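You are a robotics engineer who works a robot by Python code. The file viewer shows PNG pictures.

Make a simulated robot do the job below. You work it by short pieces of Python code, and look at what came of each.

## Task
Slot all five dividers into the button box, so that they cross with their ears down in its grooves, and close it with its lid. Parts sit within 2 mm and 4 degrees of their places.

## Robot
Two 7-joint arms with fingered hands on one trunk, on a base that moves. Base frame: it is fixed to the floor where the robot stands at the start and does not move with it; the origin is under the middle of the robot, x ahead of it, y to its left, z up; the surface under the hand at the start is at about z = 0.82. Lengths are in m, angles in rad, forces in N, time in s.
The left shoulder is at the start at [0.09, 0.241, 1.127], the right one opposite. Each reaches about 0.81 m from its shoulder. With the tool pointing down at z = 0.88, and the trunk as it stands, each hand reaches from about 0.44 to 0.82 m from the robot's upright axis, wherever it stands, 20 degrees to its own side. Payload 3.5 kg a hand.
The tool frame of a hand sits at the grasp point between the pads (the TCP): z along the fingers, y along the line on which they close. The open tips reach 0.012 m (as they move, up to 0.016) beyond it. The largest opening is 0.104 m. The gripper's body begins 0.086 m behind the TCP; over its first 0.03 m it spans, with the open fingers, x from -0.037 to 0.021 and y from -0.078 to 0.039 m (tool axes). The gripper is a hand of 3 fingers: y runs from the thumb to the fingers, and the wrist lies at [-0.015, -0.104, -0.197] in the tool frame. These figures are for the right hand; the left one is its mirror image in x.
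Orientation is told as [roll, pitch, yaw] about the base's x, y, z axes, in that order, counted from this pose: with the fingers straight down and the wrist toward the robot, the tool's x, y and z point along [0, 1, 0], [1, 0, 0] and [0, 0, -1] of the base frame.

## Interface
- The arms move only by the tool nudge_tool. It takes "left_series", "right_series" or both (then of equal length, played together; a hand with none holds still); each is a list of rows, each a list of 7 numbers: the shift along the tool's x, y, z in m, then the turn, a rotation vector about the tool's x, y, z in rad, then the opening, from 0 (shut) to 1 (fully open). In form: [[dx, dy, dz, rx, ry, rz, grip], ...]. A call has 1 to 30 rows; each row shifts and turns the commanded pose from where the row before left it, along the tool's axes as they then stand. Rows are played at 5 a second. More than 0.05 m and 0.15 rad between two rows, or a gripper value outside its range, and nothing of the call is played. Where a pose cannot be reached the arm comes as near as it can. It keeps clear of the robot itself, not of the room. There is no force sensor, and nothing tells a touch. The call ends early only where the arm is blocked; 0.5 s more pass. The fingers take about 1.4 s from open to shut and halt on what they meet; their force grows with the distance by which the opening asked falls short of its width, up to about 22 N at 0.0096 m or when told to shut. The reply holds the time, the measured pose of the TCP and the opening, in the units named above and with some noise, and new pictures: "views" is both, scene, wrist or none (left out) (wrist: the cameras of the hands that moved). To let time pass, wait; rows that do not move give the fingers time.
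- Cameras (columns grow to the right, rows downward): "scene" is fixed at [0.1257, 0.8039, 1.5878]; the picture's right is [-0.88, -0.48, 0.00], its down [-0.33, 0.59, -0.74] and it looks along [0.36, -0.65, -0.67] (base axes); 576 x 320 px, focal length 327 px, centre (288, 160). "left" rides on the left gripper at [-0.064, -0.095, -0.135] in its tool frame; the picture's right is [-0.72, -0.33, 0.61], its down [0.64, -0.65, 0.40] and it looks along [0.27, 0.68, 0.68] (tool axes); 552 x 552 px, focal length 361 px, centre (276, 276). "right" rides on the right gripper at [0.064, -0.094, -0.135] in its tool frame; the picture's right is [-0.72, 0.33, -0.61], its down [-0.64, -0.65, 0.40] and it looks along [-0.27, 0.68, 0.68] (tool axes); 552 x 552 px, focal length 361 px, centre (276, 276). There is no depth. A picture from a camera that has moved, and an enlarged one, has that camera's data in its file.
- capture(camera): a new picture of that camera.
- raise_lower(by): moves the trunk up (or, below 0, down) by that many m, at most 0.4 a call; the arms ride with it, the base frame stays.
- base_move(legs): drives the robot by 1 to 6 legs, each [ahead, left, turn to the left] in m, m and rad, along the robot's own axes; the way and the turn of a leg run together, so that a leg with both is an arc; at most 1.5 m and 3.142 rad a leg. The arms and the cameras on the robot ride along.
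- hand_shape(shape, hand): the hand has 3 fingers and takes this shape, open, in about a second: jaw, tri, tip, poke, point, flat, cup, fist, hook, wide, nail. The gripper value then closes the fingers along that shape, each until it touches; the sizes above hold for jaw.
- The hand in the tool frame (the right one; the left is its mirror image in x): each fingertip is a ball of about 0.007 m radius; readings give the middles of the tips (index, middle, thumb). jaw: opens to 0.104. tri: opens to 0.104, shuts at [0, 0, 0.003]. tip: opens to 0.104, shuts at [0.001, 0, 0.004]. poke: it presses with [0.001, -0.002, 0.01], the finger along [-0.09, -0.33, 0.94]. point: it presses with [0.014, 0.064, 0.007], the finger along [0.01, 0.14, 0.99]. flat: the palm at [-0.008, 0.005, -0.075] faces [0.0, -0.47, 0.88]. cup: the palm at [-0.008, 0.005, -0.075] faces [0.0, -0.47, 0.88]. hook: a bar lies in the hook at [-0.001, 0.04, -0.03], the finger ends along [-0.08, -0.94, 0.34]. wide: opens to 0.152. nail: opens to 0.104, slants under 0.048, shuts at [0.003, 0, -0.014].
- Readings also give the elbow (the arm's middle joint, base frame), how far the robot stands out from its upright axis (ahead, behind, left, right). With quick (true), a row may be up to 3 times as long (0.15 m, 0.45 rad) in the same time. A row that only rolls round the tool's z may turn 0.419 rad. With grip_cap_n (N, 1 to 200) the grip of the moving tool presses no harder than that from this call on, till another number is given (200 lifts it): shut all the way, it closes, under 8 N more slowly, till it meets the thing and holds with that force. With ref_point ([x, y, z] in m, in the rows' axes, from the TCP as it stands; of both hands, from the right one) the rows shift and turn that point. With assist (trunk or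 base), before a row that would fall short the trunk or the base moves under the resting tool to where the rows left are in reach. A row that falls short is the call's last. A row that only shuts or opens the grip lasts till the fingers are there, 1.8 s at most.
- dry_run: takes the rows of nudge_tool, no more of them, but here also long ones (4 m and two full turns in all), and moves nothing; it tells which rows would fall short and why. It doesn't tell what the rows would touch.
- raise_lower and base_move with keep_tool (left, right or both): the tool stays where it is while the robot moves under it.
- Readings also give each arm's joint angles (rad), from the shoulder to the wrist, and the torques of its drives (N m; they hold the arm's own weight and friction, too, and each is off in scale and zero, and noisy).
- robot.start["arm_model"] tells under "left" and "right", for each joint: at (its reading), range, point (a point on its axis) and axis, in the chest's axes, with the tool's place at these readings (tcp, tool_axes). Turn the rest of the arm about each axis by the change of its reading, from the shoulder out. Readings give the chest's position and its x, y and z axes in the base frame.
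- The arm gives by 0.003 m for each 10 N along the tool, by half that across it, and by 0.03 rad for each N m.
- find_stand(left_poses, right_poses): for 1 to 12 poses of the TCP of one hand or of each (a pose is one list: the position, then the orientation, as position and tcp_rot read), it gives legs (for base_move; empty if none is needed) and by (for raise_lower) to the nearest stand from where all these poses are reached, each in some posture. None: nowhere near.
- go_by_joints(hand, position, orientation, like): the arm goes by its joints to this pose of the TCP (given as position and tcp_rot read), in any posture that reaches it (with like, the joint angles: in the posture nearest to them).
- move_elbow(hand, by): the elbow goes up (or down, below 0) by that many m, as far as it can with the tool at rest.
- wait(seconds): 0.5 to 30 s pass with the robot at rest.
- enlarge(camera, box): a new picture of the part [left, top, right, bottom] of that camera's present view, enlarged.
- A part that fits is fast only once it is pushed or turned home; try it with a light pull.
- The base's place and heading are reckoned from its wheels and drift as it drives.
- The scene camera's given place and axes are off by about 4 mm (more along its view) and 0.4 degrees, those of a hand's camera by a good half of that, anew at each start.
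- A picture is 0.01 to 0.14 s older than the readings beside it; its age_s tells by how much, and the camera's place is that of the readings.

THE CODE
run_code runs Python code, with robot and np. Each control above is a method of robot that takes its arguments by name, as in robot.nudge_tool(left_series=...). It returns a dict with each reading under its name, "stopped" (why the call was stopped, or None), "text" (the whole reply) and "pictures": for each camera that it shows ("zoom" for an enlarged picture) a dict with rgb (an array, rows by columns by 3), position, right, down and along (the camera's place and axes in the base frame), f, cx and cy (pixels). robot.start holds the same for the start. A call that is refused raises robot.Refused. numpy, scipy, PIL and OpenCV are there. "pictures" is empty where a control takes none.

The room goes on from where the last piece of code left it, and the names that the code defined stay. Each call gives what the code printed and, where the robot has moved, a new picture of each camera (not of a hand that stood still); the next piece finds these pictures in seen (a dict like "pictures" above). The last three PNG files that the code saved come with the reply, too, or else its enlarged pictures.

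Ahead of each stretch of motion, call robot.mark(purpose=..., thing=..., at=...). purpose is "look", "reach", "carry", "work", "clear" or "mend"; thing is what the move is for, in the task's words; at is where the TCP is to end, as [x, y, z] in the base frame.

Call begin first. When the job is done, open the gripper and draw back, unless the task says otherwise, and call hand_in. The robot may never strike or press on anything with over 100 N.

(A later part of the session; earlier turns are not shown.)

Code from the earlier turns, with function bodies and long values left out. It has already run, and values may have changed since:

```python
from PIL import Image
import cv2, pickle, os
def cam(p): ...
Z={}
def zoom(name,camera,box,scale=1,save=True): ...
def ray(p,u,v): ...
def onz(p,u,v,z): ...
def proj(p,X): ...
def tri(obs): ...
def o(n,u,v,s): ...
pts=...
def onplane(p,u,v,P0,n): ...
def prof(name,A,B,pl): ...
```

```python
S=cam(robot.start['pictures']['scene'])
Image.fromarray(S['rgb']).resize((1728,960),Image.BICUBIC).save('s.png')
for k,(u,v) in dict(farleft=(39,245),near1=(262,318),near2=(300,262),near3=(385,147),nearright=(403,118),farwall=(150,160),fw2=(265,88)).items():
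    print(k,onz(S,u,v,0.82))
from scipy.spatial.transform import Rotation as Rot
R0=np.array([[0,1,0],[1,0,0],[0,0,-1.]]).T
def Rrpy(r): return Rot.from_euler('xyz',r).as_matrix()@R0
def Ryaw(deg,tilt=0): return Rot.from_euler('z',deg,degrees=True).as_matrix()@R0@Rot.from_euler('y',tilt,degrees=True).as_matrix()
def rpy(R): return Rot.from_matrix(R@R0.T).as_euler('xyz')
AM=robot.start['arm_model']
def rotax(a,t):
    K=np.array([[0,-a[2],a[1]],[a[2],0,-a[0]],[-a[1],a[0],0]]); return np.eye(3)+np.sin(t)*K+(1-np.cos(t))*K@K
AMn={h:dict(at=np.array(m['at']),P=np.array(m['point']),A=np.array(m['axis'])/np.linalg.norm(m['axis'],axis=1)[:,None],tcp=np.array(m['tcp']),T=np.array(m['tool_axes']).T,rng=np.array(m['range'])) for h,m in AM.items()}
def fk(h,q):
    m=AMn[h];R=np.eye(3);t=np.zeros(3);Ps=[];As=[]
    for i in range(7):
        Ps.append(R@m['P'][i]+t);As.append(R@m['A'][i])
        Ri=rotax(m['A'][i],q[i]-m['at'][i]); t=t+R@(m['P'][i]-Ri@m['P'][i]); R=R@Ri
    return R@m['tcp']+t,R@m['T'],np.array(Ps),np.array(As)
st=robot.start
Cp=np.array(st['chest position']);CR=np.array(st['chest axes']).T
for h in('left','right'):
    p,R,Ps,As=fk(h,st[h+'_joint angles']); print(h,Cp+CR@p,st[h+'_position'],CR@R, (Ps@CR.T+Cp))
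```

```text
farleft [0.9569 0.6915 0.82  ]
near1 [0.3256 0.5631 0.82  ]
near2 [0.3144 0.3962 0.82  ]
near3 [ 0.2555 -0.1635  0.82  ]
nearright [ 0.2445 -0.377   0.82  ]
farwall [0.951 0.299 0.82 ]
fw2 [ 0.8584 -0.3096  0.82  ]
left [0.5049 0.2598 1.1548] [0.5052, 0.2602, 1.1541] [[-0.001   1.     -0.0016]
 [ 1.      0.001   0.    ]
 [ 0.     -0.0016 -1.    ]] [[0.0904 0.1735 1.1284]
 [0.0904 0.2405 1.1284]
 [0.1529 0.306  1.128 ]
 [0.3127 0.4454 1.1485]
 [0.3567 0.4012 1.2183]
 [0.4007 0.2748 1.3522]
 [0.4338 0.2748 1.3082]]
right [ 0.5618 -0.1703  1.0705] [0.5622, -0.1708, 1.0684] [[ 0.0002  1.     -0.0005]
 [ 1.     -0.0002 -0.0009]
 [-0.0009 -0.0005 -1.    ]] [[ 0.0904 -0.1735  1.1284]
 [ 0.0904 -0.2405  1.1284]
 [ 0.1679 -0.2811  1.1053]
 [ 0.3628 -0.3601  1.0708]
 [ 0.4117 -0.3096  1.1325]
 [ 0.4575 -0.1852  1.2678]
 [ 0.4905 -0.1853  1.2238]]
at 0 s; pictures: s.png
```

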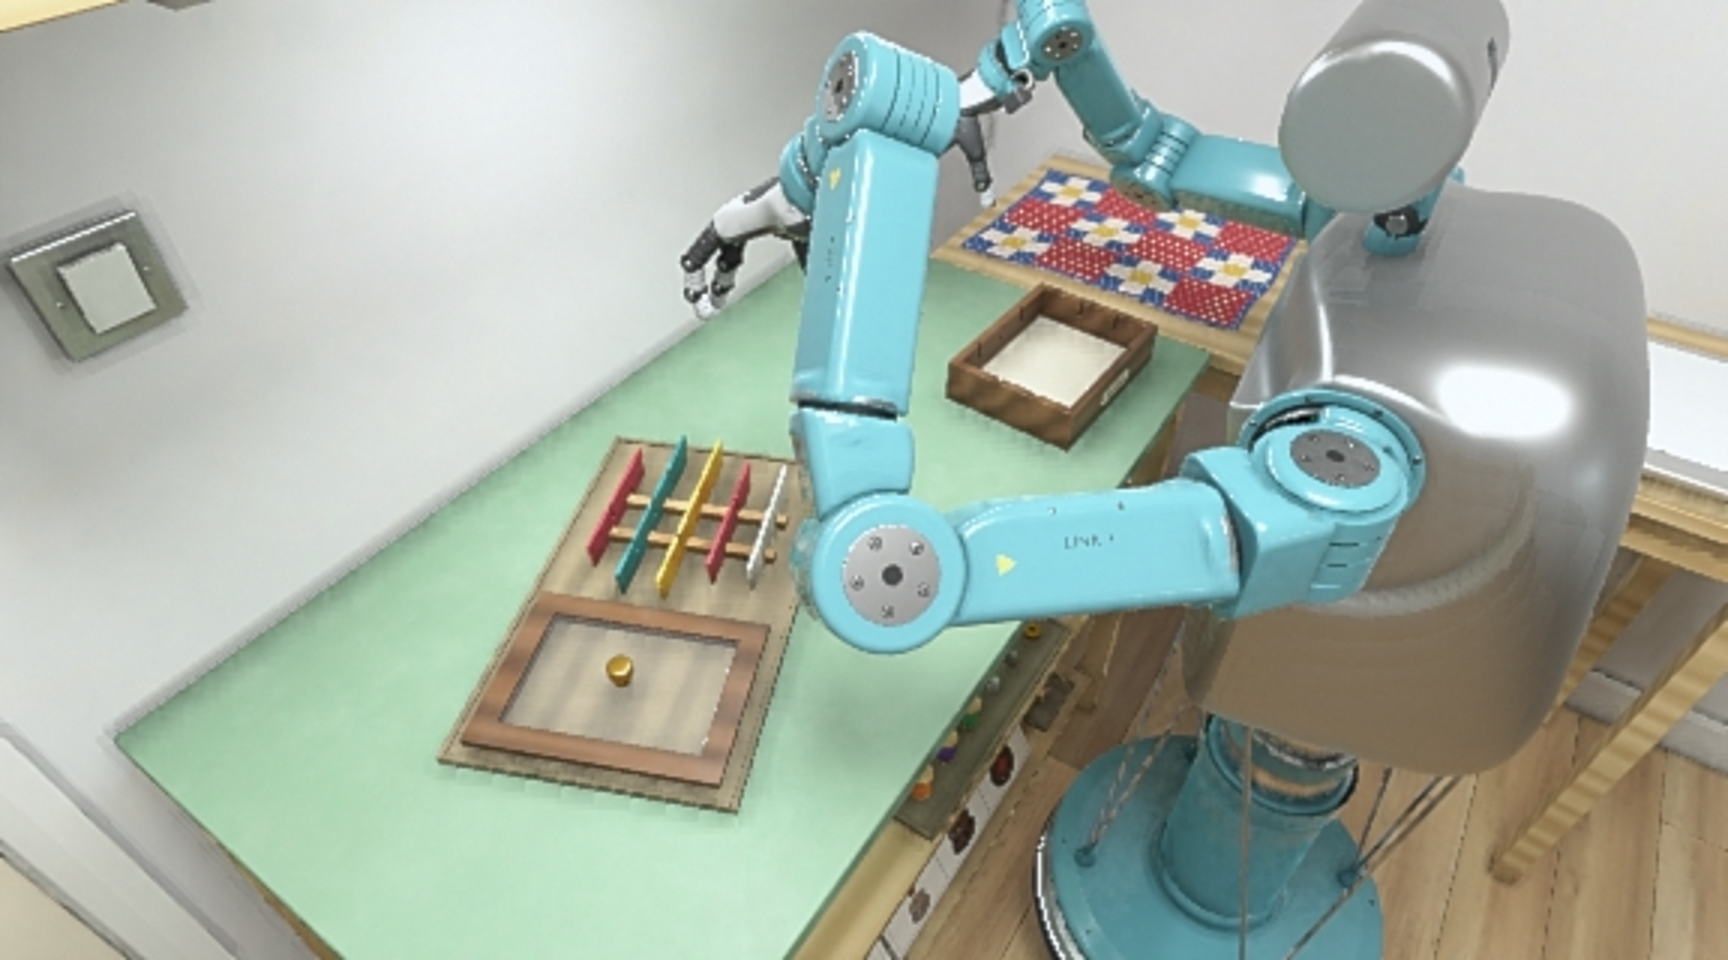

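```python
def ik(h,p,R,q0,it=60,marg=0.03):
    m=AMn[h];q=np.array(q0,float);lo=m['rng'][:,0]+marg;hi=m['rng'][:,1]-marg
    q=np.clip(q,lo,hi)
    for k in range(it):
        pc,Rc,Ps,As=fk(h,q)
        e=np.r_[p-pc,0.3*Rot.from_matrix(R@Rc.T).as_rotvec()]
        if np.linalg.norm(e)<2e-4: return q,True
        J=np.vstack([np.cross(As,pc-Ps).T,0.3*As.T])
        free=np.ones(7,bool)
        for _ in range(3):
            Jf=J*free
            dq=Jf.T@np.linalg.solve(Jf@Jf.T+1e-4*np.eye(6),e)
            bad=((q<=lo+1e-9)&(dq<0))|((q>=hi-1e-9)&(dq>0))
            if not bad.any():break
            free&=~bad
        s=np.abs(dq).max()
        if s>0.35:dq*=0.35/s
        q=np.clip(q+dq,lo,hi)
    return q,False
def chest(stand,pitch=0.1966):
    x,y,hd,dz=stand
    Rz=Rot.from_euler('z',hd,degrees=True).as_matrix()
    return np.array([x,y,0])+Rz@np.array([0.0708*pitch/0.1966,0,1.1323+dz]),Rz@Rot.from_euler('y',pitch).as_matrix()
def yawrange(h,stand,P,y0,pitch=0.1966):
    c,Rc=chest(stand,pitch);pl=Rc.T@(np.array(P)-c)
    best=None
    for yy in (y0,y0+30,y0-30,y0+60,y0-60):
        q,ok=ik(h,pl,Rc.T@Ryaw(yy),AMn[h]['at'],150)
        if ok:break
    if not ok:return None
    out=[]
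    for s in(-1,1):
        qq=q.copy();y=yy
        while abs(y-yy)<300:
            q2,ok=ik(h,pl,Rc.T@Ryaw(y+s*6),qq)
            if not ok:break
            qq=q2;y+=s*6
        out.append(y)
    return out
import time
t=time.time()
for h,stands in (('left',[(0,0,0),(0,0,-30),(0,0,-50),(0,-0.15,-20)]),('right',[(0,0,0),(0,0,30),(0.02,0.15,0),(0.02,0.25,0),(0.02,0.15,25)])):
  for s in stands:
    for dz in(0,0.15,0.3):
        print(h,s,dz,'red1',yawrange(h,s+(dz,),[0.717,0.26,0.858],19),'yel',yawrange(h,s+(dz,),[0.638,0.233,0.858],19),'box',yawrange(h,s+(dz,),[0.42,-0.23,0.86],-8),'lid',yawrange(h,s+(dz,),[0.585,0.432,0.86],19))
print(time.time()-t)
```

```text
left (0, 0, 0) 0 red1 [-47, 67] yel [-89, 109] box [-116, -26] lid [-77, 139]
left (0, 0, 0) 0.15 red1 [-17, 37] yel [-71, 85] box [-98, -32] lid [-59, 115]
left (0, 0, 0) 0.3 red1 None yel [-5, 19] box None lid [-5, 61]
left (0, 0, -30) 0 red1 [-95, 127] yel [-197, 127] box [-260, 58] lid [-149, 169]
left (0, 0, -30) 0.15 red1 [-71, 109] yel [-131, 163] box [-194, 82] lid [-77, 169]
left (0, 0, -30) 0.3 red1 [-17, 55] yel [-65, 97] box [-134, 22] lid [-29, 115]
left (0, 0, -50) 0 red1 [-95, 157] yel [-281, 133] box [-296, 34] lid [-89, 199]
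left (0, 0, -50) 0.15 red1 [-71, 127] yel [-107, 151] box [-284, 46] lid [-59, 157]
left (0, 0, -50) 0.3 red1 [-23, 79] yel [-17, 121] box [-194, 88] lid [-5, 19]
left (0, -0.15, -20) 0 red1 [-47, 103] yel [-95, 157] box [-278, 46] lid [-35, 139]
left (0, -0.15, -20) 0.15 red1 [-23, 85] yel [-71, 127] box [-266, 58] lid [-17, 115]
left (0, -0.15, -20) 0.3 red1 None yel [-17, 79] box [-170, 88] lid None
right (0, 0, 0) 0 red1 None yel None box [16, 244] lid None
right (0, 0, 0) 0.15 red1 None yel None box [-104, 244] lid None
right (0, 0, 0) 0.3 red1 None yel None box [-188, 292] lid None
right (0, 0, 30) 0 red1 [7, 55] yel [-41, 109] box None lid None
right (0, 0, 30) 0.15 red1 None yel [-17, 85] box [-86, 160] lid None
right (0, 0, 30) 0.3 red1 None yel None box [-146, 76] lid None
right (0.02, 0.15, 0) 0 red1 None yel [-29, 85] box [-110, 292] lid None
right (0.02, 0.15, 0) 0.15 red1 None yel [-5, 55] box [-122, 214] lid None
right (0.02, 0.15, 0) 0.3 red1 None yel None box [-206, 292] lid None
right (0.02, 0.25, 0) 0 red1 [-23, 49] yel [-65, 97] box [-140, 184] lid [13, 79]
right (0.02, 0.25, 0) 0.15 red1 None yel [-47, 79] box [-152, 172] lid None
right (0.02, 0.25, 0) 0.3 red1 None yel None box [-158, 70] lid None
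right (0.02, 0.15, 25) 0 red1 [-53, 97] yel [-101, 145] box [-2, 214] lid [-23, 115]
right (0.02, 0.15, 25) 0.15 red1 [-35, 73] yel [-77, 121] box [-92, 28] lid [-5, 91]
right (0.02, 0.15, 25) 0.3 red1 None yel [-23, 73] box [-254, 22] lid None
36.48217463493347
at 0 s; pictures: none, as the robot has not moved
```

```python
def rowsfrom(p,R,wps):
    rows=[]
    for P,Rn,g in wps:
        P=np.array(P,float)
        rows.append([*(R.T@(P-p)),*Rot.from_matrix(R.T@Rn).as_rotvec(),g]); p,R=P,Rn
    return [[float(x) for x in r] for r in rows]
def tostand(stand,P,yaw):
    x,y,hd=stand
    Rz=Rot.from_euler('z',-hd,degrees=True).as_matrix()
    return Rz@(np.array(P)-[x,y,0]),Ryaw(yaw-hd)
p0=np.array(st['right_position']);Rr0=Rrpy(st['right_tcp_rot'])
def test(stand,seq):
    w=[(*tostand(stand,P,y),0.3) for P,y in seq]
    r=robot.dry_run(right_series=rowsfrom(p0,Rr0,w))
    return r
def carry(A,ya,B,yb,n=4):
    A=np.array(A);B=np.array(B);up=np.array([0,0,0.075])
    return [(A+up,ya),(A,ya),(A+up,ya)]+[(A+up+(B-A)*k/n,ya+(yb-ya)*k/n) for k in range(1,n+1)]+[(B,yb),(B+up,yb)]
stand=(0.03,0.24,8)
r=test(stand,carry([0.717,0.26,0.858],19,[0.42,-0.17,0.86],-98));print(r)
r=test(stand,carry([0.638,0.233,0.858],19,[0.425,-0.24,0.86],172));print(r['text'])
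r=test(stand,carry([0.585,0.432,0.858],30,[0.41,-0.22,0.9],93));print(r['text'])
zoom('j','scene',[260,170,400,320],2)
```

```text
{'stopped': None, 'text': 'right hand would fall short: row 7, 9 (row 7: joint 3, 6 at its end (1 is at the shoulder); short by 0.018 m and 0.07 rad; another posture of the arm reaches the last pose; with assist the robot looks for a place from which the rows are in reach)\nright fingertips at the last pose, as now bent (base frame): [[0.319, -0.518, 0.933], [0.302, -0.514, 0.932], [0.345, -0.403, 0.934]]', 'right hand would fall short': 'row 7, 9 (row 7: joint 3, 6 at its end (1 is at the shoulder); short by 0.018 m and 0.07 rad; another posture of the arm reaches the last pose; with assist the robot looks for a place from which the rows are in reach)', 'right fingertips at the last pose, as now bent (base frame)': [[0.319, -0.518, 0.933], [0.302, -0.514, 0.932], [0.345, -0.403, 0.934]], 'pictures': {}}
right hand would fall short: row 7, 9 (row 7: joint 3, 6 at its end (1 is at the shoulder); short by 0.017 m and 0.087 rad; another posture of the arm reaches the last pose; with assist the robot looks for a place from which the rows are in reach)
right fingertips at the last pose, as now bent (base frame): [[0.267, -0.52, 0.933], [0.271, -0.503, 0.932], [0.381, -0.546, 0.934]]
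every row is in reach
right fingertips at the last pose, as now bent (base frame): [[0.311, -0.45, 0.973], [0.328, -0.45, 0.972], [0.307, -0.567, 0.974]]
at 0 s; pictures: scene, j.png
```

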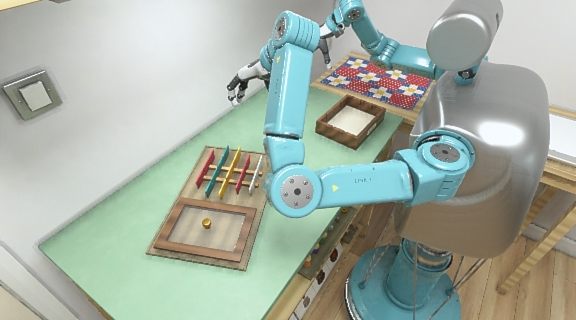

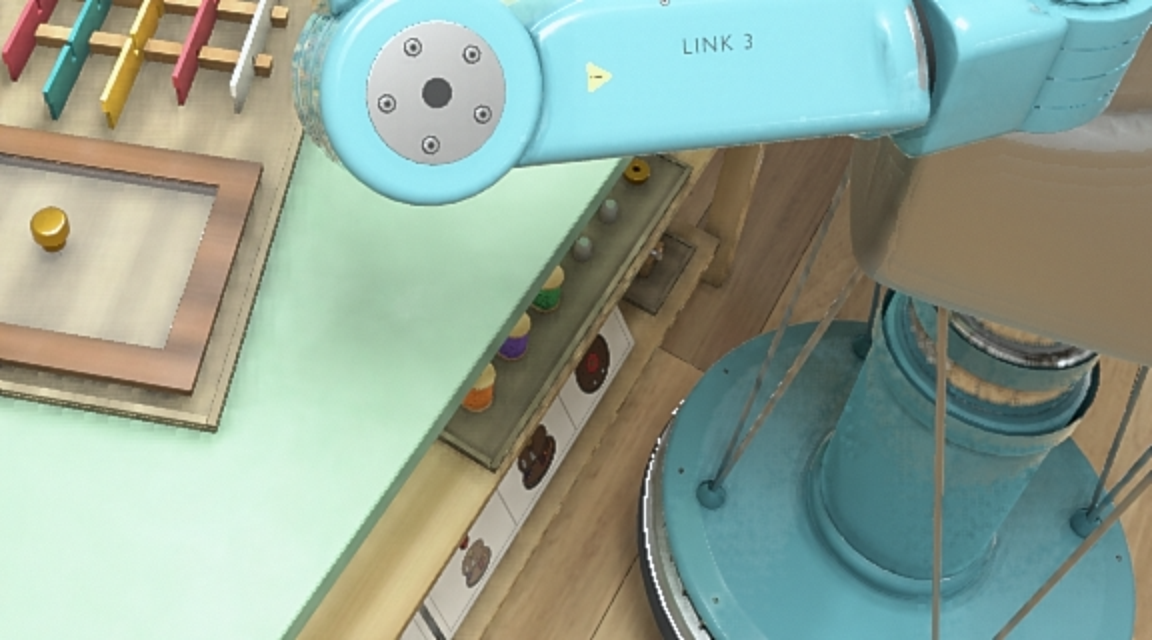

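```python
def carry(A,ya,B,yb,n=4,up=0.065):
    A=np.array(A);B=np.array(B);up=np.array([0,0,up])
    return [(A+up,ya),(A,ya),(A+up,ya)]+[(A+up+(B-A)*k/n,ya+(yb-ya)*k/n) for k in range(1,n+1)]+[(B,yb),(B+up,yb)]
seqs=dict(teal=carry([0.685,0.23,0.858],19,[0.376,-0.235,0.86],-8),red1=carry([0.717,0.26,0.858],19,[0.42,-0.16,0.86],-98),red2=carry([0.60,0.22,0.858],19,[0.412,-0.216,0.86],82),yel=carry([0.632,0.25,0.858],19,[0.425,-0.24,0.86],172),white=carry([0.56,0.206,0.858],19,[0.40,-0.265,0.86],82),lid=carry([0.585,0.432,0.858],30,[0.41,-0.22,0.91],93,up=0.04))
t=time.time()
for y in(0.22,0.28,0.34):
  for hd in(-8,0,8,16):
    stand=(0.0+0.095*y,y,hd);res=[]
    for k,s in seqs.items():
        r=test(stand,s);res.append(k+':'+(r.get('right hand would fall short','ok')[:60].split('(1 is')[0]))
    print(np.round(stand,3),res)
print(time.time()-t)
```

```text
[ 0.021  0.22  -8.   ] ['teal:ok', 'red1:row 1, 2, 3 (row 1: joint 2 at its end ', 'red2:ok', 'yel:ok', 'white:ok', 'lid:row 1, 2, 3 (row 1: joint 2 at its end ']
[0.021 0.22  0.   ] ['teal:ok', 'red1:ok', 'red2:ok', 'yel:ok', 'white:ok', 'lid:ok']
[0.021 0.22  8.   ] ['teal:ok', 'red1:ok', 'red2:ok', 'yel:ok', 'white:ok', 'lid:ok']
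[ 0.021  0.22  16.   ] ['teal:row 6, 7, 9 (row 6: joint 4 at its end ', 'red1:row 7, 8, 9 (row 7: joint 3, 6 at its end ', 'red2:ok', 'yel:ok', 'white:ok', 'lid:ok']
[ 0.027  0.28  -8.   ] ['teal:ok', 'red1:ok', 'red2:ok', 'yel:ok', 'white:ok', 'lid:ok']
[0.027 0.28  0.   ] ['teal:ok', 'red1:ok', 'red2:ok', 'yel:ok', 'white:ok', 'lid:ok']
[0.027 0.28  8.   ] ['teal:ok', 'red1:row 7, 8, 9 (row 7: joint 3, 6 at its end ', 'red2:ok', 'yel:row 7, 9 (row 7: joint 3, 6 at its end ', 'white:ok', 'lid:ok']
[ 0.027  0.28  16.   ] ['teal:row 7, 9 (row 7: joint 2 at its end ', 'red1:ok', 'red2:ok', 'yel:ok', 'white:ok', 'lid:ok']
[ 0.032  0.34  -8.   ] ['teal:ok', 'red1:ok', 'red2:ok', 'yel:row 7, 8, 9 (row 7: joint 6, 7 at its end ', 'white:ok', 'lid:ok']
[0.032 0.34  0.   ] ['teal:ok', 'red1:ok', 'red2:ok', 'yel:row 7, 8, 9 (row 7: joint 6, 7 at its end ', 'white:ok', 'lid:ok']
[0.032 0.34  8.   ] ['teal:ok', 'red1:ok', 'red2:ok', 'yel:row 7, 8, 9 (row 7: joint 3, 6 at its end ', 'white:ok', 'lid:ok']
[ 0.032  0.34  16.   ] ['teal:ok', 'red1:ok', 'red2:ok', 'yel:row 7, 8, 9 (row 7: joint 6, 7 at its end ', 'white:ok', 'lid:ok']
30.51349401473999
at 0 s; pictures: scene
```

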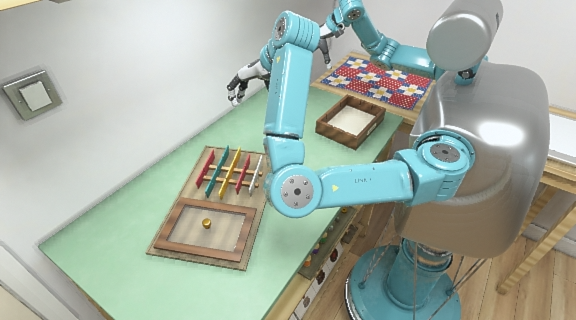

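```python
def jac(h,q):
    pc,Rc,Ps,As=fk(h,q); return np.vstack([np.cross(As,pc-Ps).T,0.3*As.T])
def margin(h,q):
    r=AMn[h]['rng']; m=np.minimum(q-r[:,0],r[:,1]-q); return m.min(),int(m.argmin())+1
def family(h,pl,R,q):
    out=[q]
    for s in(1,-1):
        qq=q.copy();nprev=None
        for k in range(60):
            n=np.linalg.svd(jac(h,qq))[2][-1]
            if nprev is None: n=n*s*np.sign(n[2])
            elif n@nprev<0:n=-n
            nprev=n
            q2=qq+0.1*n
            if margin(h,q2)[0]<0.0:break
            q2,ok=ik(h,pl,R,q2,marg=0.0)
            if not ok:break
            qq=q2; out.append(qq) if s>0 else out.insert(0,qq)
    return out
def analyse(stand,name,seq,h='right'):
    c,Rc=chest(stand);q=AMn[h]['at'].copy();txt=[]
    for i,(P,y) in enumerate(seq):
        pl=Rc.T@(np.array(P)-c);R=Rc.T@Ryaw(y)
        q,ok=ik(h,pl,R,q,200,marg=0.0)
        if not ok: txt.append('FAIL');continue
        F=family(h,pl,R,q);ms=[margin(h,x)[0] for x in F];q=F[int(np.argmax(ms))]
        ez=[(c+Rc@fk(h,x)[2][3])[2] for x in F]
        txt.append('%.2f/j%d'%margin(h,q)+(' ez%.2f(%.2f-%.2f)'%((c+Rc@fk(h,q)[2][3])[2],min(ez),max(ez)) if i in(1,7) else ''))
    print(name,txt)
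for stand in[(0.024,0.25,0,0),(0.024,0.25,0,0.05),(0.04,0.27,0,0.06)]:
    print(stand)
    for k,s in seqs.items(): analyse(stand,k,s)
```

```text
(0.024, 0.25, 0, 0)
teal ['0.64/j2', '0.63/j2 ez1.08(0.95-1.21)', '0.64/j2', '0.69/j4', '0.32/j4', '0.15/j4', '0.21/j4', '0.25/j4 ez0.87(0.85-1.08)', '0.21/j4']
red1 ['0.45/j2', '0.43/j2 ez1.09(1.00-1.17)', '0.45/j2', '0.73/j6', '0.51/j6', '0.32/j3', '0.16/j6', '0.23/j6 ez1.17(1.10-1.20)', '0.15/j6']
red2 ['0.80/j4', '0.81/j2 ez1.08(0.90-1.26)', '0.80/j4', '0.51/j4', '0.46/j4', '0.61/j4', '0.58/j5', '0.63/j5 ez1.12(1.12-1.22)', '0.59/j5']
yel ['0.69/j2', '0.68/j2 ez1.08(0.92-1.24)', '0.69/j2', '0.80/j4', '0.71/j6', '0.36/j6', '0.09/j3', '0.15/j6 ez1.14(1.11-1.18)', '0.10/j6']
white ['0.60/j4', '0.63/j4 ez1.02(0.88-1.27)', '0.60/j4', '0.37/j4', '0.40/j4', '0.66/j4', '0.40/j6', '0.59/j6 ez1.12(0.98-1.12)', '0.40/j6']
lid ['0.17/j2', '0.16/j2 ez1.08(0.99-1.18)', '0.17/j2', '0.71/j4', '0.45/j4', '0.56/j4', '0.37/j6', '0.46/j6 ez1.13(1.02-1.14)', '0.37/j6']
(0.024, 0.25, 0, 0.05)
teal ['0.64/j2', '0.60/j2 ez1.11(0.99-1.22)', '0.64/j2', '0.71/j4', '0.34/j4', '0.17/j4', '0.24/j4', '0.31/j4 ez1.13(0.88-1.33)', '0.24/j4']
red1 ['0.44/j2', '0.39/j2 ez1.11(1.04-1.18)', '0.44/j2', '0.74/j6', '0.50/j3', '0.35/j6', '0.22/j6', '0.25/j6 ez1.17(1.10-1.22)', '0.22/j6']
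red2 ['0.82/j2', '0.80/j2 ez1.09(0.93-1.26)', '0.82/j2', '0.53/j4', '0.48/j4', '0.63/j4', '0.64/j5', '0.72/j5 ez1.14(0.98-1.18)', '0.64/j5']
yel ['0.68/j2', '0.66/j2 ez1.09(0.95-1.25)', '0.68/j2', '0.81/j4', '0.77/j5', '0.43/j6', '0.14/j7', '0.15/j7 ez1.15(1.12-1.21)', '0.14/j7']
white ['0.62/j4', '0.69/j4 ez1.04(0.91-1.28)', '0.62/j4', '0.39/j4', '0.42/j4', '0.68/j4', '0.54/j6', '0.40/j5 ez1.18(1.17-1.22)', '0.54/j6']
lid ['0.16/j2', '0.14/j2 ez1.09(1.02-1.18)', '0.16/j2', '0.73/j4', '0.47/j4', '0.57/j4', '0.49/j6', '0.59/j6 ez1.17(1.03-1.19)', '0.49/j6']
(0.04, 0.27, 0, 0.06)
teal ['0.73/j2', '0.70/j2 ez1.11(0.98-1.23)', '0.73/j2', '0.63/j4', '0.29/j4', '0.17/j4', '0.28/j4', '0.36/j4 ez0.91(0.89-1.14)', '0.28/j4']
red1 ['0.56/j2', '0.52/j2 ez1.11(1.01-1.20)', '0.56/j2', '0.74/j3', '0.50/j6', '0.33/j4', '0.22/j6', '0.28/j6 ez1.18(1.10-1.22)', '0.21/j6']
red2 ['0.72/j4', '0.80/j4 ez1.06(0.93-1.27)', '0.72/j4', '0.47/j4', '0.45/j4', '0.63/j4', '0.63/j5', '0.71/j6 ez1.14(0.99-1.18)', '0.63/j5']
yel ['0.76/j2', '0.74/j2 ez1.10(0.95-1.26)', '0.76/j2', '0.74/j4', '0.78/j6', '0.42/j6', '0.11/j7', '0.10/j7 ez1.14(1.12-1.21)', '0.12/j7']
white ['0.53/j4', '0.61/j4 ez1.00(0.91-1.28)', '0.53/j4', '0.33/j4', '0.41/j4', '0.69/j4', '0.50/j6', '0.39/j1 ez1.19(1.18-1.23)', '0.49/j6']
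lid ['0.26/j2', '0.24/j2 ez1.09(0.99-1.22)', '0.26/j2', '0.64/j4', '0.41/j4', '0.56/j4', '0.52/j6', '0.56/j5 ez1.19(1.18-1.27)', '0.46/j6']
at 0 s; pictures: none, as the robot has not moved
```

```python
def mosaic(camera,box=None,k=4):
    W,H=(576,320) if camera=='scene' else (552,552)
    tw,th=W/k,H/k
    if box is None: box=[0,0,W,H]
    nx=int(np.ceil((box[2]-box[0])/tw-1e-6));ny=int(np.ceil((box[3]-box[1])/th-1e-6))
    x0=min(box[0],W-nx*tw);y0=min(box[1],H-ny*th)
    img=np.zeros((ny*H,nx*W,3),np.uint8);ps=[];cs=[]
    for j in range(ny):
        for i in range(nx):
            p=cam(robot.enlarge(camera=camera,box=[x0+i*tw,y0+j*th,x0+(i+1)*tw,y0+(j+1)*th])['pictures']['zoom'])
            img[j*H:(j+1)*H,i*W:(i+1)*W]=p['rgb'];ps.append(p);cs.append((p['cx']+i*W,p['cy']+j*H,p['f']))
    out={key:np.mean([p[key] for p in ps],0) for key in('position','right','down','along')}
    cs=np.array(cs)
    out.update(rgb=img,cx=cs[:,0].mean(),cy=cs[:,1].mean(),f=cs[:,2].mean(),spread=(cs.std(0),np.std([p['position'] for p in ps],0),np.std([p['along'] for p in ps],0)),cam=camera)
    U,_,Vt=np.linalg.svd(np.array([out['right'],out['down'],out['along']]).T);Rm=U@Vt
    out['right'],out['down'],out['along']=Rm.T
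    return out
t=time.time()
M={}
M['L0']=mosaic('left',[240,200,516,476],6);print(time.time()-t,M['L0']['spread'],M['L0']['rgb'].shape)
M['S0box']=mosaic('scene',[300,80,396,160],6);print(M['S0box']['spread'])
M['S0rack']=mosaic('scene',[130,120,300,280],6)
M['R0']=mosaic('right',[0,414,276,552],4)
r=robot.capture(camera='right');print(r['text'],r.keys())
Image.fromarray(M['L0']['rgb']).resize((1104,1104)).save('m.png')
```

```text
8.009115934371948 (array([0., 0., 0.]), array([0., 0., 0.]), array([0., 0., 0.])) (1656, 1656, 3)
(array([0.2 , 0.05, 1.25]), array([0., 0., 0.]), array([0., 0., 0.]))
taken dict_keys(['stopped', 'text', 'taken', 'pictures'])
at 0 s; pictures: m.png
```

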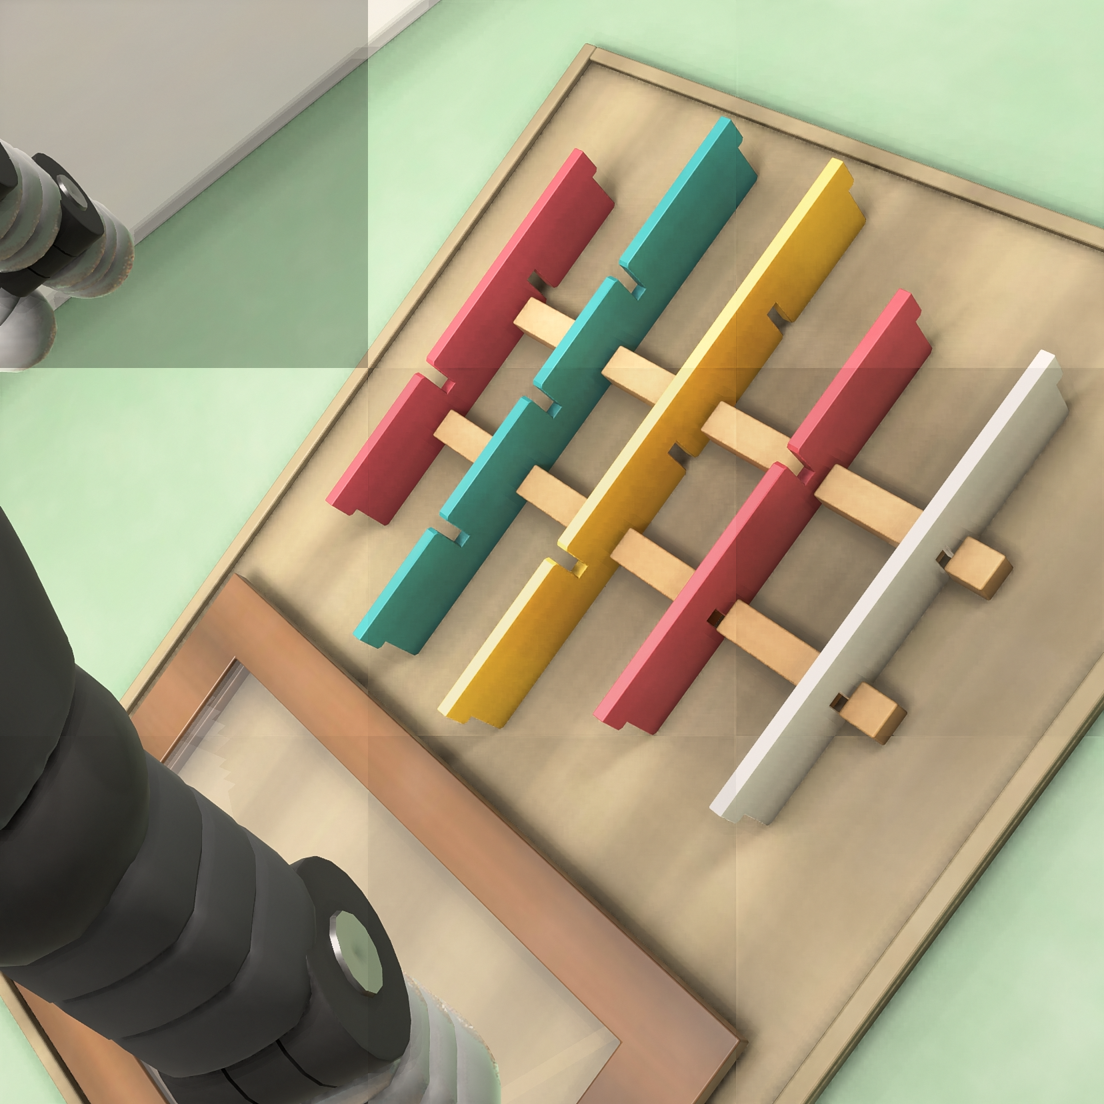

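```python
robot.mark(purpose='reach',thing='teal divider',at=[0.686,0.228,0.93])
r=robot.base_move(legs=[[0.021,0.25,0.0]])
print(r['text']);last=r
```

```text
clock: 2.1
left_position: [0.5271, 0.5055, 1.1535]
left_tcp_rot: [0.0, -0.001, -0.003]
left_gripper_width: 0.1037
left_shape: jaw
left_fingertips: [[-0.0065, 0.0578, 0.0029], [0.0117, 0.059, 0.0043], [0.0, -0.0589, 0.0021]]
left_joint angles: [1.761, 0.808, -0.724, 1.902, 1.237, -2.011, 0.831]
left_joint torques: [11.51, -0.15, 3.83, -0.08, -0.51, 0.3, 0.1]
left_elbow: [0.3338, 0.6937, 1.1459]
right_position: [0.5829, 0.0759, 1.069]
right_tcp_rot: [0.0, 0.0, -0.001]
right_gripper_width: 0.1033
right_shape: jaw
right_fingertips: [[0.0058, 0.0581, 0.0036], [-0.0114, 0.0591, 0.004], [-0.0004, -0.0592, 0.0023]]
right_joint angles: [1.478, 0.466, -0.672, 1.845, 0.805, -2.011, 0.812]
right_joint torques: [12.5, 0.26, 4.63, 2.77, -0.23, 0.19, 0.17]
right_elbow: [0.3842, -0.1152, 1.0679]
trunk travel left (down, up): [-0.225, 0.529]
robot x, y, heading: [0.0216, 0.2475, -0.001]
stands out: [0.638, 0.24, 0.523, 0.433]
chest position: [0.0929, 0.2477, 1.1306]
chest axes: [[0.9807, -0.0011, -0.1954], [0.0011, 1.0, -0.0003], [0.1954, 0.0001, 0.9807]]
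at 2 s; pictures: scene, right, left
```

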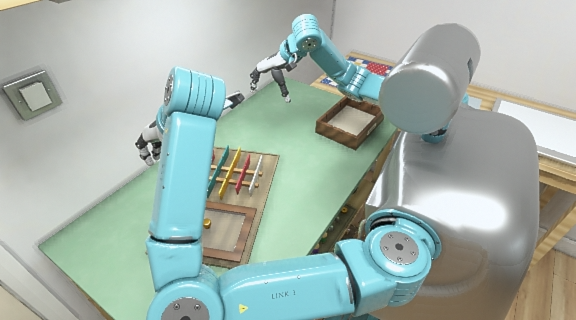

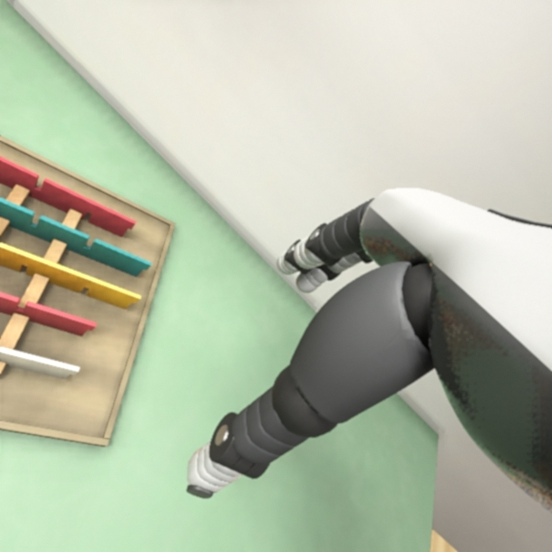

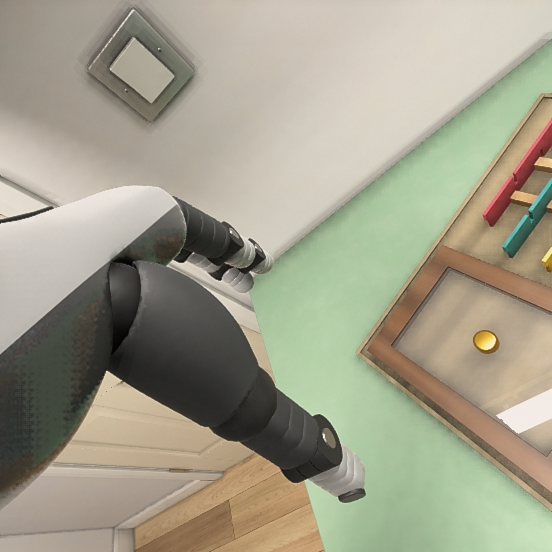

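```python
from scipy.optimize import least_squares
from scipy.ndimage import map_coordinates, gaussian_filter
M['R1']=mosaic('right',[0,138,184,414],6)
M['L1']=mosaic('left',[368,92,552,552],6)
def T(R=np.eye(3),p=(0,0,0)):
    X=np.eye(4);X[:3,:3]=R;X[:3,3]=p;return X
def ap(X,P): return np.asarray(P)@X[:3,:3].T+X[:3,3]
def Tv(v): return T(Rot.from_rotvec(v[3:6]).as_matrix(),v[:3])
def Tz(x,y,z,deg): return T(Rot.from_euler('z',deg,degrees=True).as_matrix(),(x,y,z))
def camT(p): return T(np.array([p['right'],p['down'],p['along']]).T,p['position'])
def pj(p,C,P):
    q=(P-C[:3,3])@C[:3,:3]; return np.stack([p['cx']+p['f']*q[...,0]/q[...,2],p['cy']+p['f']*q[...,1]/q[...,2]],-1)
# divider: x along A->B (centred), y across, z up, 0 at top
G=dict(Ll=0.2148,Ls=0.1548,t=0.004,H=0.035,ear=0.0035,eh=0.0135,sw=0.005,sd=0.018,v1=-0.045,v2=0.005,v3=0.0597,u1=-0.0327,u2=0.018)
def slots(n,G):
    return dict(teal=[(G['v1'],1),(G['v2'],1),(G['v3'],1)],yel=[(-G['v3'],-1),(-G['v2'],-1),(-G['v1'],1)],red1=[(G['u1'],-1),(G['u2'],1)],red2=[(-G['u2'],1),(-G['u1'],-1)],white=[(-G['u2'],-1),(-G['u1'],-1)])[n]
def divmodel(n,G):
    L=(G['Ll'] if n in('teal','yel') else G['Ls'])/2;t=G['t']/2;H=G['H'];b=L-G['ear'];eh=G['eh'];w=G['sw']/2;sd=G['sd'];c=0.0018
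    S=[];sl=slots(n,G)
    ups=[s for s,d in sl if d>0];dns=[s for s,d in sl if d<0]
    xs=[-L]+[x for s in ups for x in(s-w-c,s+w+c)]+[L]
    xb=[-b+c]+[x for s in dns for x in(s-w-c,s+w+c)]+[b-c]
    for y in(-t,t):
        sg=np.sign(y)
        for i in range(0,len(xs),2): S.append(((xs[i],y,0),(xs[i+1],y,0),(0,sg,0),(0,0,1),'top'))
        for i in range(0,len(xb),2): S.append(((xb[i],y,-H),(xb[i+1],y,-H),(0,sg,0),(0,0,-1),'bot'))
        for e in(-1,1):
            S.append(((e*L,y,0),(e*L,y,-eh+c),(0,sg,0),(e,0,0),'ear'))
            S.append(((e*b,y,-eh-0.001),(e*b,y,-H+c),(0,sg,0),(e,0,0),'end'))
            for s in ups: S.append(((s+e*w,y,-c-0.001),(s+e*w,y,-sd),(0,sg,0),(-e,0,0),'slot'))
            for s in dns: S.append(((s+e*w,y,-H+c+0.001),(s+e*w,y,-H+sd),(0,sg,0),(-e,0,0),'slot'))
        for s in ups:S.append(((s-w,y,-sd),(s+w,y,-sd),(0,sg,0),(0,0,1),'sb'))
        for s in dns:S.append(((s-w,y,-H+sd),(s+w,y,-H+sd),(0,sg,0),(0,0,-1),'sb'))
    for e in(-1,1): S.append(((e*L,-t,0),(e*L,t,0),(e,0,0),(0,0,1),'tip'))
    B=[((-b,-t,-H+sd),(b,t,-H+sd+1e-3))]
    xs=[-L]+[x for s in ups for x in(s-w,s+w)]+[L]
    for i in range(0,len(xs),2):
        B.append(((xs[i],-t,-eh),(xs[i+1],t,0)));B.append(((max(xs[i],-b),-t,-sd),(min(xs[i+1],b),t,-eh+0.001)))
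    xb=[-b]+[x for s in dns for x in(s-w,s+w)]+[b]
    for i in range(0,len(xb),2): B.append(((xb[i],-t,-H),(xb[i+1],t,-sd+0.001)))
    return pack(S,B)
def pack(S,B):
    return dict(P0=np.array([s[0] for s in S],float),P1=np.array([s[1] for s in S],float),n1=np.array([s[2] for s in S],float),n2=np.array([s[3] for s in S],float),tag=[s[4] for s in S],B=np.array(B,float))
def occluded(C,P,objs,eps=0.0003):
    oc=np.zeros(len(P),bool)
    for m,X in objs:
        if len(m['B'])==0: continue
        Xi=np.linalg.inv(X);o_=ap(Xi,C);d=ap(Xi,P)-o_;d[np.abs(d)<1e-9]=1e-9;n=np.linalg.norm(d,axis=1)
        for lo,hi in m['B']:
            t1=(lo+0.0001-o_)/d;t2=(hi-0.0001-o_)/d
            tn=np.minimum(t1,t2).max(1);tf=np.maximum(t1,t2).min(1)
            oc|=(tn<tf)&(tn<1-eps/n)&(tf>0)
    return oc
def samples(p,C,objs,use,step=10,skip=()):
    out=[]
    for oi in use:
        m,X=objs[oi];A=ap(X,m['P0']);B=ap(X,m['P1']);c=C[:3,3]
        for si in range(len(A)):
            if m['tag'][si] in skip: continue
            v=c-(A[si]+B[si])/2;v/=np.linalg.norm(v)
            f1=v@X[:3,:3]@m['n1'][si];f2=v@X[:3,:3]@m['n2'][si]
            if max(f1,f2)<0.03: continue
            if min((A[si]-c)@C[:3,2],(B[si]-c)@C[:3,2])<0.02: continue
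            l=np.linalg.norm(pj(p,C,A[si])-pj(p,C,B[si]))
            if l<10: continue
            k=int(min(max(l/step,2),30))
            for a in np.linspace(min(5/l,0.4),1-min(5/l,0.4),k): out.append((oi,si,a))
    if not out: return np.zeros((0,3))
    out=np.array(out);P,_=spts(objs,out);uv=pj(p,C,P);H,W=p['rgb'].shape[:2]
    ok=(uv[:,0]>8)&(uv[:,0]<W-8)&(uv[:,1]>8)&(uv[:,1]<H-8)&~occluded(C[:3,3],P,objs)
    if p.get('mask') is not None:
        ii=np.clip(uv.astype(int),0,[W-1,H-1]);ok&=~p['mask'][ii[:,1],ii[:,0]]
    return out[ok]
def spts(objs,s):
    P=np.zeros((len(s),3));D=np.zeros((len(s),3))
    for oi in np.unique(s[:,0]).astype(int):
        k=s[:,0]==oi;m,X=objs[oi];si=s[k,1].astype(int);a=s[k,2][:,None]
        P[k]=ap(X,m['P0'][si]*(1-a)+m['P1'][si]*a);D[k]=(m['P1'][si]-m['P0'][si])@X[:3,:3].T
    return P,D
def findedges(p,C,objs,s,w):
    if 'sm' not in p: p['sm']=gaussian_filter(p['rgb'].astype(np.float32),(0.8,0.8,0))
    P,D=spts(objs,s);uv=pj(p,C,P);tg=pj(p,C,P+1e-3*D)-uv;tg/=np.linalg.norm(tg,axis=1)[:,None];nr=np.stack([-tg[:,1],tg[:,0]],1)
    off=np.arange(-w-1,w+1.01,0.5);al=np.arange(-3,3.1,1.5)
    Q=uv[:,None,None,:]+off[None,:,None,None]*nr[:,None,None,:]+al[None,None,:,None]*tg[:,None,None,:]-0.5
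    I=np.stack([map_coordinates(p['sm'][...,c],[Q[...,1],Q[...,0]],order=1,mode='nearest').mean(2) for c in range(3)],-1)
    g=np.linalg.norm(I[:,2:]-I[:,:-2],axis=2);o_=off[1:-1]
    pk=np.zeros_like(g,bool);pk[:,1:-1]=(g[:,1:-1]>=g[:,2:])&(g[:,1:-1]>=g[:,:-2])
    sc=np.where(pk,np.minimum(g,25)*np.exp(-0.5*(o_/(0.8*w))**2),0)
    k=sc.argmax(1).clip(1,g.shape[1]-2);i=np.arange(len(g))
    a,b,c=g[i,k-1],g[i,k],g[i,k+1];d=o_[k]+0.5*np.clip(0.5*(a-c)/np.minimum(a-2*b+c,-1e-6),-1,1)
    ok=(sc[i,k]>0)&(b>3.5)
    return s[ok],(uv+d[:,None]*nr)[ok],nr[ok]
def fit(scene,x0,sig,ws=(20,12,6,4,3),step=10,skip=(),verbose=True,fs=1.0):
    # scene(x) -> list of (view, camT, objs, use)
    x0=np.array(x0,float);sig=np.array(sig,float);z=np.zeros(len(x0))
    for w in ws:
        obs=[]
        for p,C,objs,use in scene(x0+z*sig):
            s=samples(p,C,objs,use,step,skip);obs.append(findedges(p,C,objs,s,w) if len(s) else None)
        def res(z,split=False):
            out=[]
            for (p,C,objs,use),ob in zip(scene(x0+z*sig),obs):
                if ob is None: out.append(np.zeros(0));continue
                s,e,nr=ob;out.append(((pj(p,C,spts(objs,s)[0])-e)*nr).sum(1))
            if split:return out
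            r=np.concatenate(out);f=max(fs,w/4)
            return np.r_[np.sign(r)*np.sqrt(np.log1p((r/f)**2))*0.5,z]
        sol=least_squares(res,z,diff_step=None,max_nfev=12);z=sol.x
    rs=res(z,True);cov=np.linalg.inv(sol.jac.T@sol.jac)
    if verbose: print('n',[len(r) for r in rs],'med|r|',[round(float(np.median(np.abs(r))),2) if len(r) else None for r in rs])
    fit.obs=obs;fit.rs=rs;fit.sd=np.sqrt(np.diag(cov))*sig
    return x0+z*sig
def overlay(p,C,objs,use,name,box=None,size=1100,ob=None):
    im=p['rgb'];H,W=im.shape[:2]
    if box is None: box=[0,0,W,H]
    box=[int(max(box[0],0)),int(max(box[1],0)),int(min(box[2],W)),int(min(box[3],H))]
    k=size/max(box[2]-box[0],box[3]-box[1])
    im=cv2.resize(im[box[1]:box[3],box[0]:box[2]],None,fx=k,fy=k,interpolation=cv2.INTER_AREA if k<1 else cv2.INTER_CUBIC)
    s=samples(p,C,objs,use,8/k)
    if len(s):
        for u,v in (pj(p,C,spts(objs,s)[0])-box[:2])*k-0.5: cv2.circle(im,(int(round(u*16)),int(round(v*16))),20,(0,0,255),-1,cv2.LINE_AA,4)
    if name: Image.fromarray(im).save(name)
    return im
names=['red1','teal','yel','red2','white']
mids=dict(red1=(0.717,0.2604),teal=(0.6776,0.2469),yel=(0.638,0.2333),red2=(0.5986,0.2198),white=(0.5592,0.2063))
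gk=list(G.keys())
def rackobjs(x,G): return [(divmodel(n,G),Tz(x[3*i],x[3*i+1],0.865,x[3*i+2])) for i,n in enumerate(names)]
def sc0(x):
    g=dict(zip(gk,x[15:]));return [(M['L0'],camT(M['L0']),rackobjs(x,g),range(5))]
x0=[v for n in names for v in(mids[n][0]+0.0018,mids[n][1]+0.0006,109.1)]+[G[k] for k in gk]
t=time.time()
x=fit(sc0,x0,[0.003,0.003,1]*5+[0.001]*len(gk),ws=(6,4,3))
print(time.time()-t);print(x[:15].reshape(5,3));print({k:round(v*1000,2) for k,v in zip(gk,x[15:])});print(fit.sd*1000)
xr0=x
overlay(*sc0(x)[0],'ov.png',box=[450,130,1650,1300]);
```

```text
n [978] med|r| [0.11]
2.989154577255249
[[  0.7186   0.2612 108.9062]
 [  0.6791   0.2476 108.922 ]
 [  0.6397   0.234  108.9396]
 [  0.6003   0.2205 108.9522]
 [  0.5608   0.207  108.9528]]
{'Ll': np.float64(214.04), 'Ls': np.float64(154.51), 't': np.float64(3.89), 'H': np.float64(35.12), 'ear': np.float64(3.63), 'eh': np.float64(13.5), 'sw': np.float64(4.83), 'sd': np.float64(18.01), 'v1': np.float64(-44.64), 'v2': np.float64(4.88), 'v3': np.float64(59.41), 'u1': np.float64(-32.78), 'u2': np.float64(17.91)}
[ 0.0614  0.103  60.9957  0.0494  0.0957 33.2453  0.0499  0.0948 30.1756  0.047   0.0952 41.4381  0.0507  0.1049 43.4439  0.188   0.1715  0.0386
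  0.0869  0.1047  1.      0.1226  0.1835  0.1559  0.1587  0.1629  0.1621  0.1376]
at 2 s; pictures: ov.png
```

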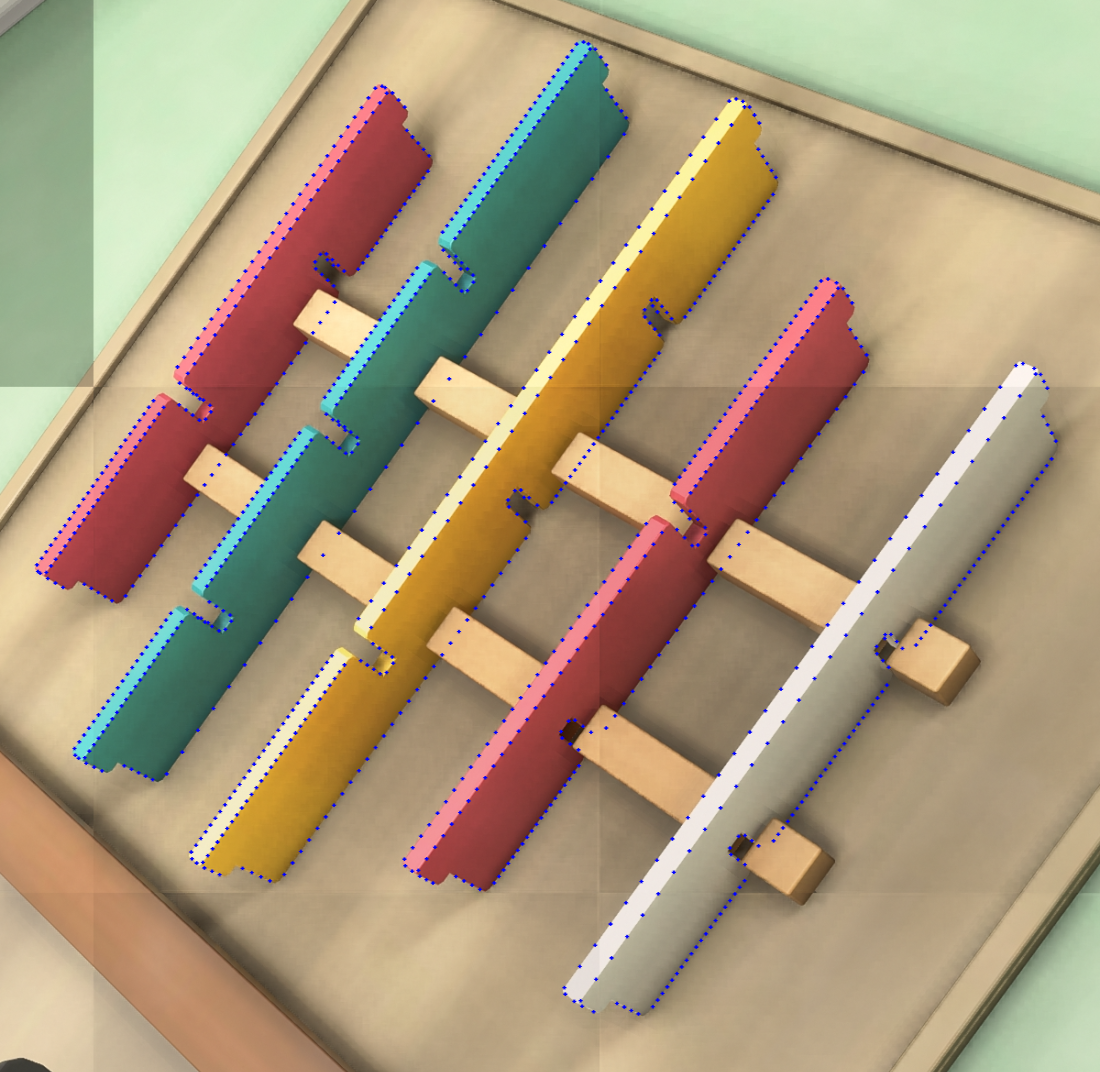

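```python
G1=dict(zip(gk,xr0[15:]))
Xr=Tz(xr0[6],xr0[7],0.865,108.94)
rel=[np.linalg.inv(Xr)@X for m,X in rackobjs(xr0,G1)]
def scaled(k):
    g={a:b*k for a,b in G1.items()}
    out=[]
    for n,X in zip(names,rel):
        X=X.copy();X[:3,3]*=k;out.append((divmodel(n,g),X))
    return out
for k in(1.0,1.007):
    base=scaled(k)
    for v,init in(('L0',(0,0,0)),('L1',(0,0,0)),('R1',(0,0,0)),('f',(0.002,0.003,0))):
        p=M[v] if v in M else Z[v]
        def sc(x):
            X=T(Rot.from_rotvec(x[3:6]).as_matrix()@Xr[:3,:3],Xr[:3,3]+x[:3])
            return [(p,camT(p),[(m,X@Y) for m,Y in base],range(5))]
        x=fit(sc,[*init,0,0,0],[0.005]*3+[0.01]*3,ws=(40,30,20,12,6,3) if v!='f' else (12,8,5,3))
        print(k,v,Xr[:3,3]+x[:3],np.degrees(x[3:]),fit.sd[:3]*1000)
        if k==1.0 and v!='L0':overlay(*sc(x)[0],'ov%s.png'%v,size=700)
```

```text
n [979] med|r| [0.1]
1.0 L0 [0.6397 0.234  0.865 ] [ 0.0145 -0.0006  0.0061] [0.0719 0.0497 0.1454]
n [314] med|r| [0.12]
1.0 L1 [0.6426 0.2306 0.8654] [-0.0495 -0.1701 -0.1256] [0.2764 0.165  0.5052]
n [674] med|r| [0.15]
1.0 R1 [0.6448 0.229  0.864 ] [-0.2823 -0.0258  0.1096] [0.0666 0.0535 0.1445]
n [426] med|r| [0.11]
1.0 f [0.6438 0.2397 0.8722] [ 0.0677 -0.5986 -0.1846] [0.625  0.72   0.9159]
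n [978] med|r| [0.1]
1.007 L0 [0.6414 0.2343 0.862 ] [0.0153 0.0003 0.0069] [0.0724 0.05   0.1464]
n [315] med|r| [0.12]
1.007 L1 [0.644  0.2292 0.8624] [-0.0456 -0.165  -0.1245] [0.2773 0.1647 0.5072]
n [674] med|r| [0.15]
1.007 R1 [0.6459 0.2296 0.8616] [-0.2846 -0.0243  0.1086] [0.0667 0.054  0.1447]
n [425] med|r| [0.12]
1.007 f [0.6471 0.2361 0.8677] [ 0.0586 -0.552  -0.1833] [0.6313 0.729  0.9238]
at 2 s; pictures: ovL1.png, ovR1.png, ovf.png
```

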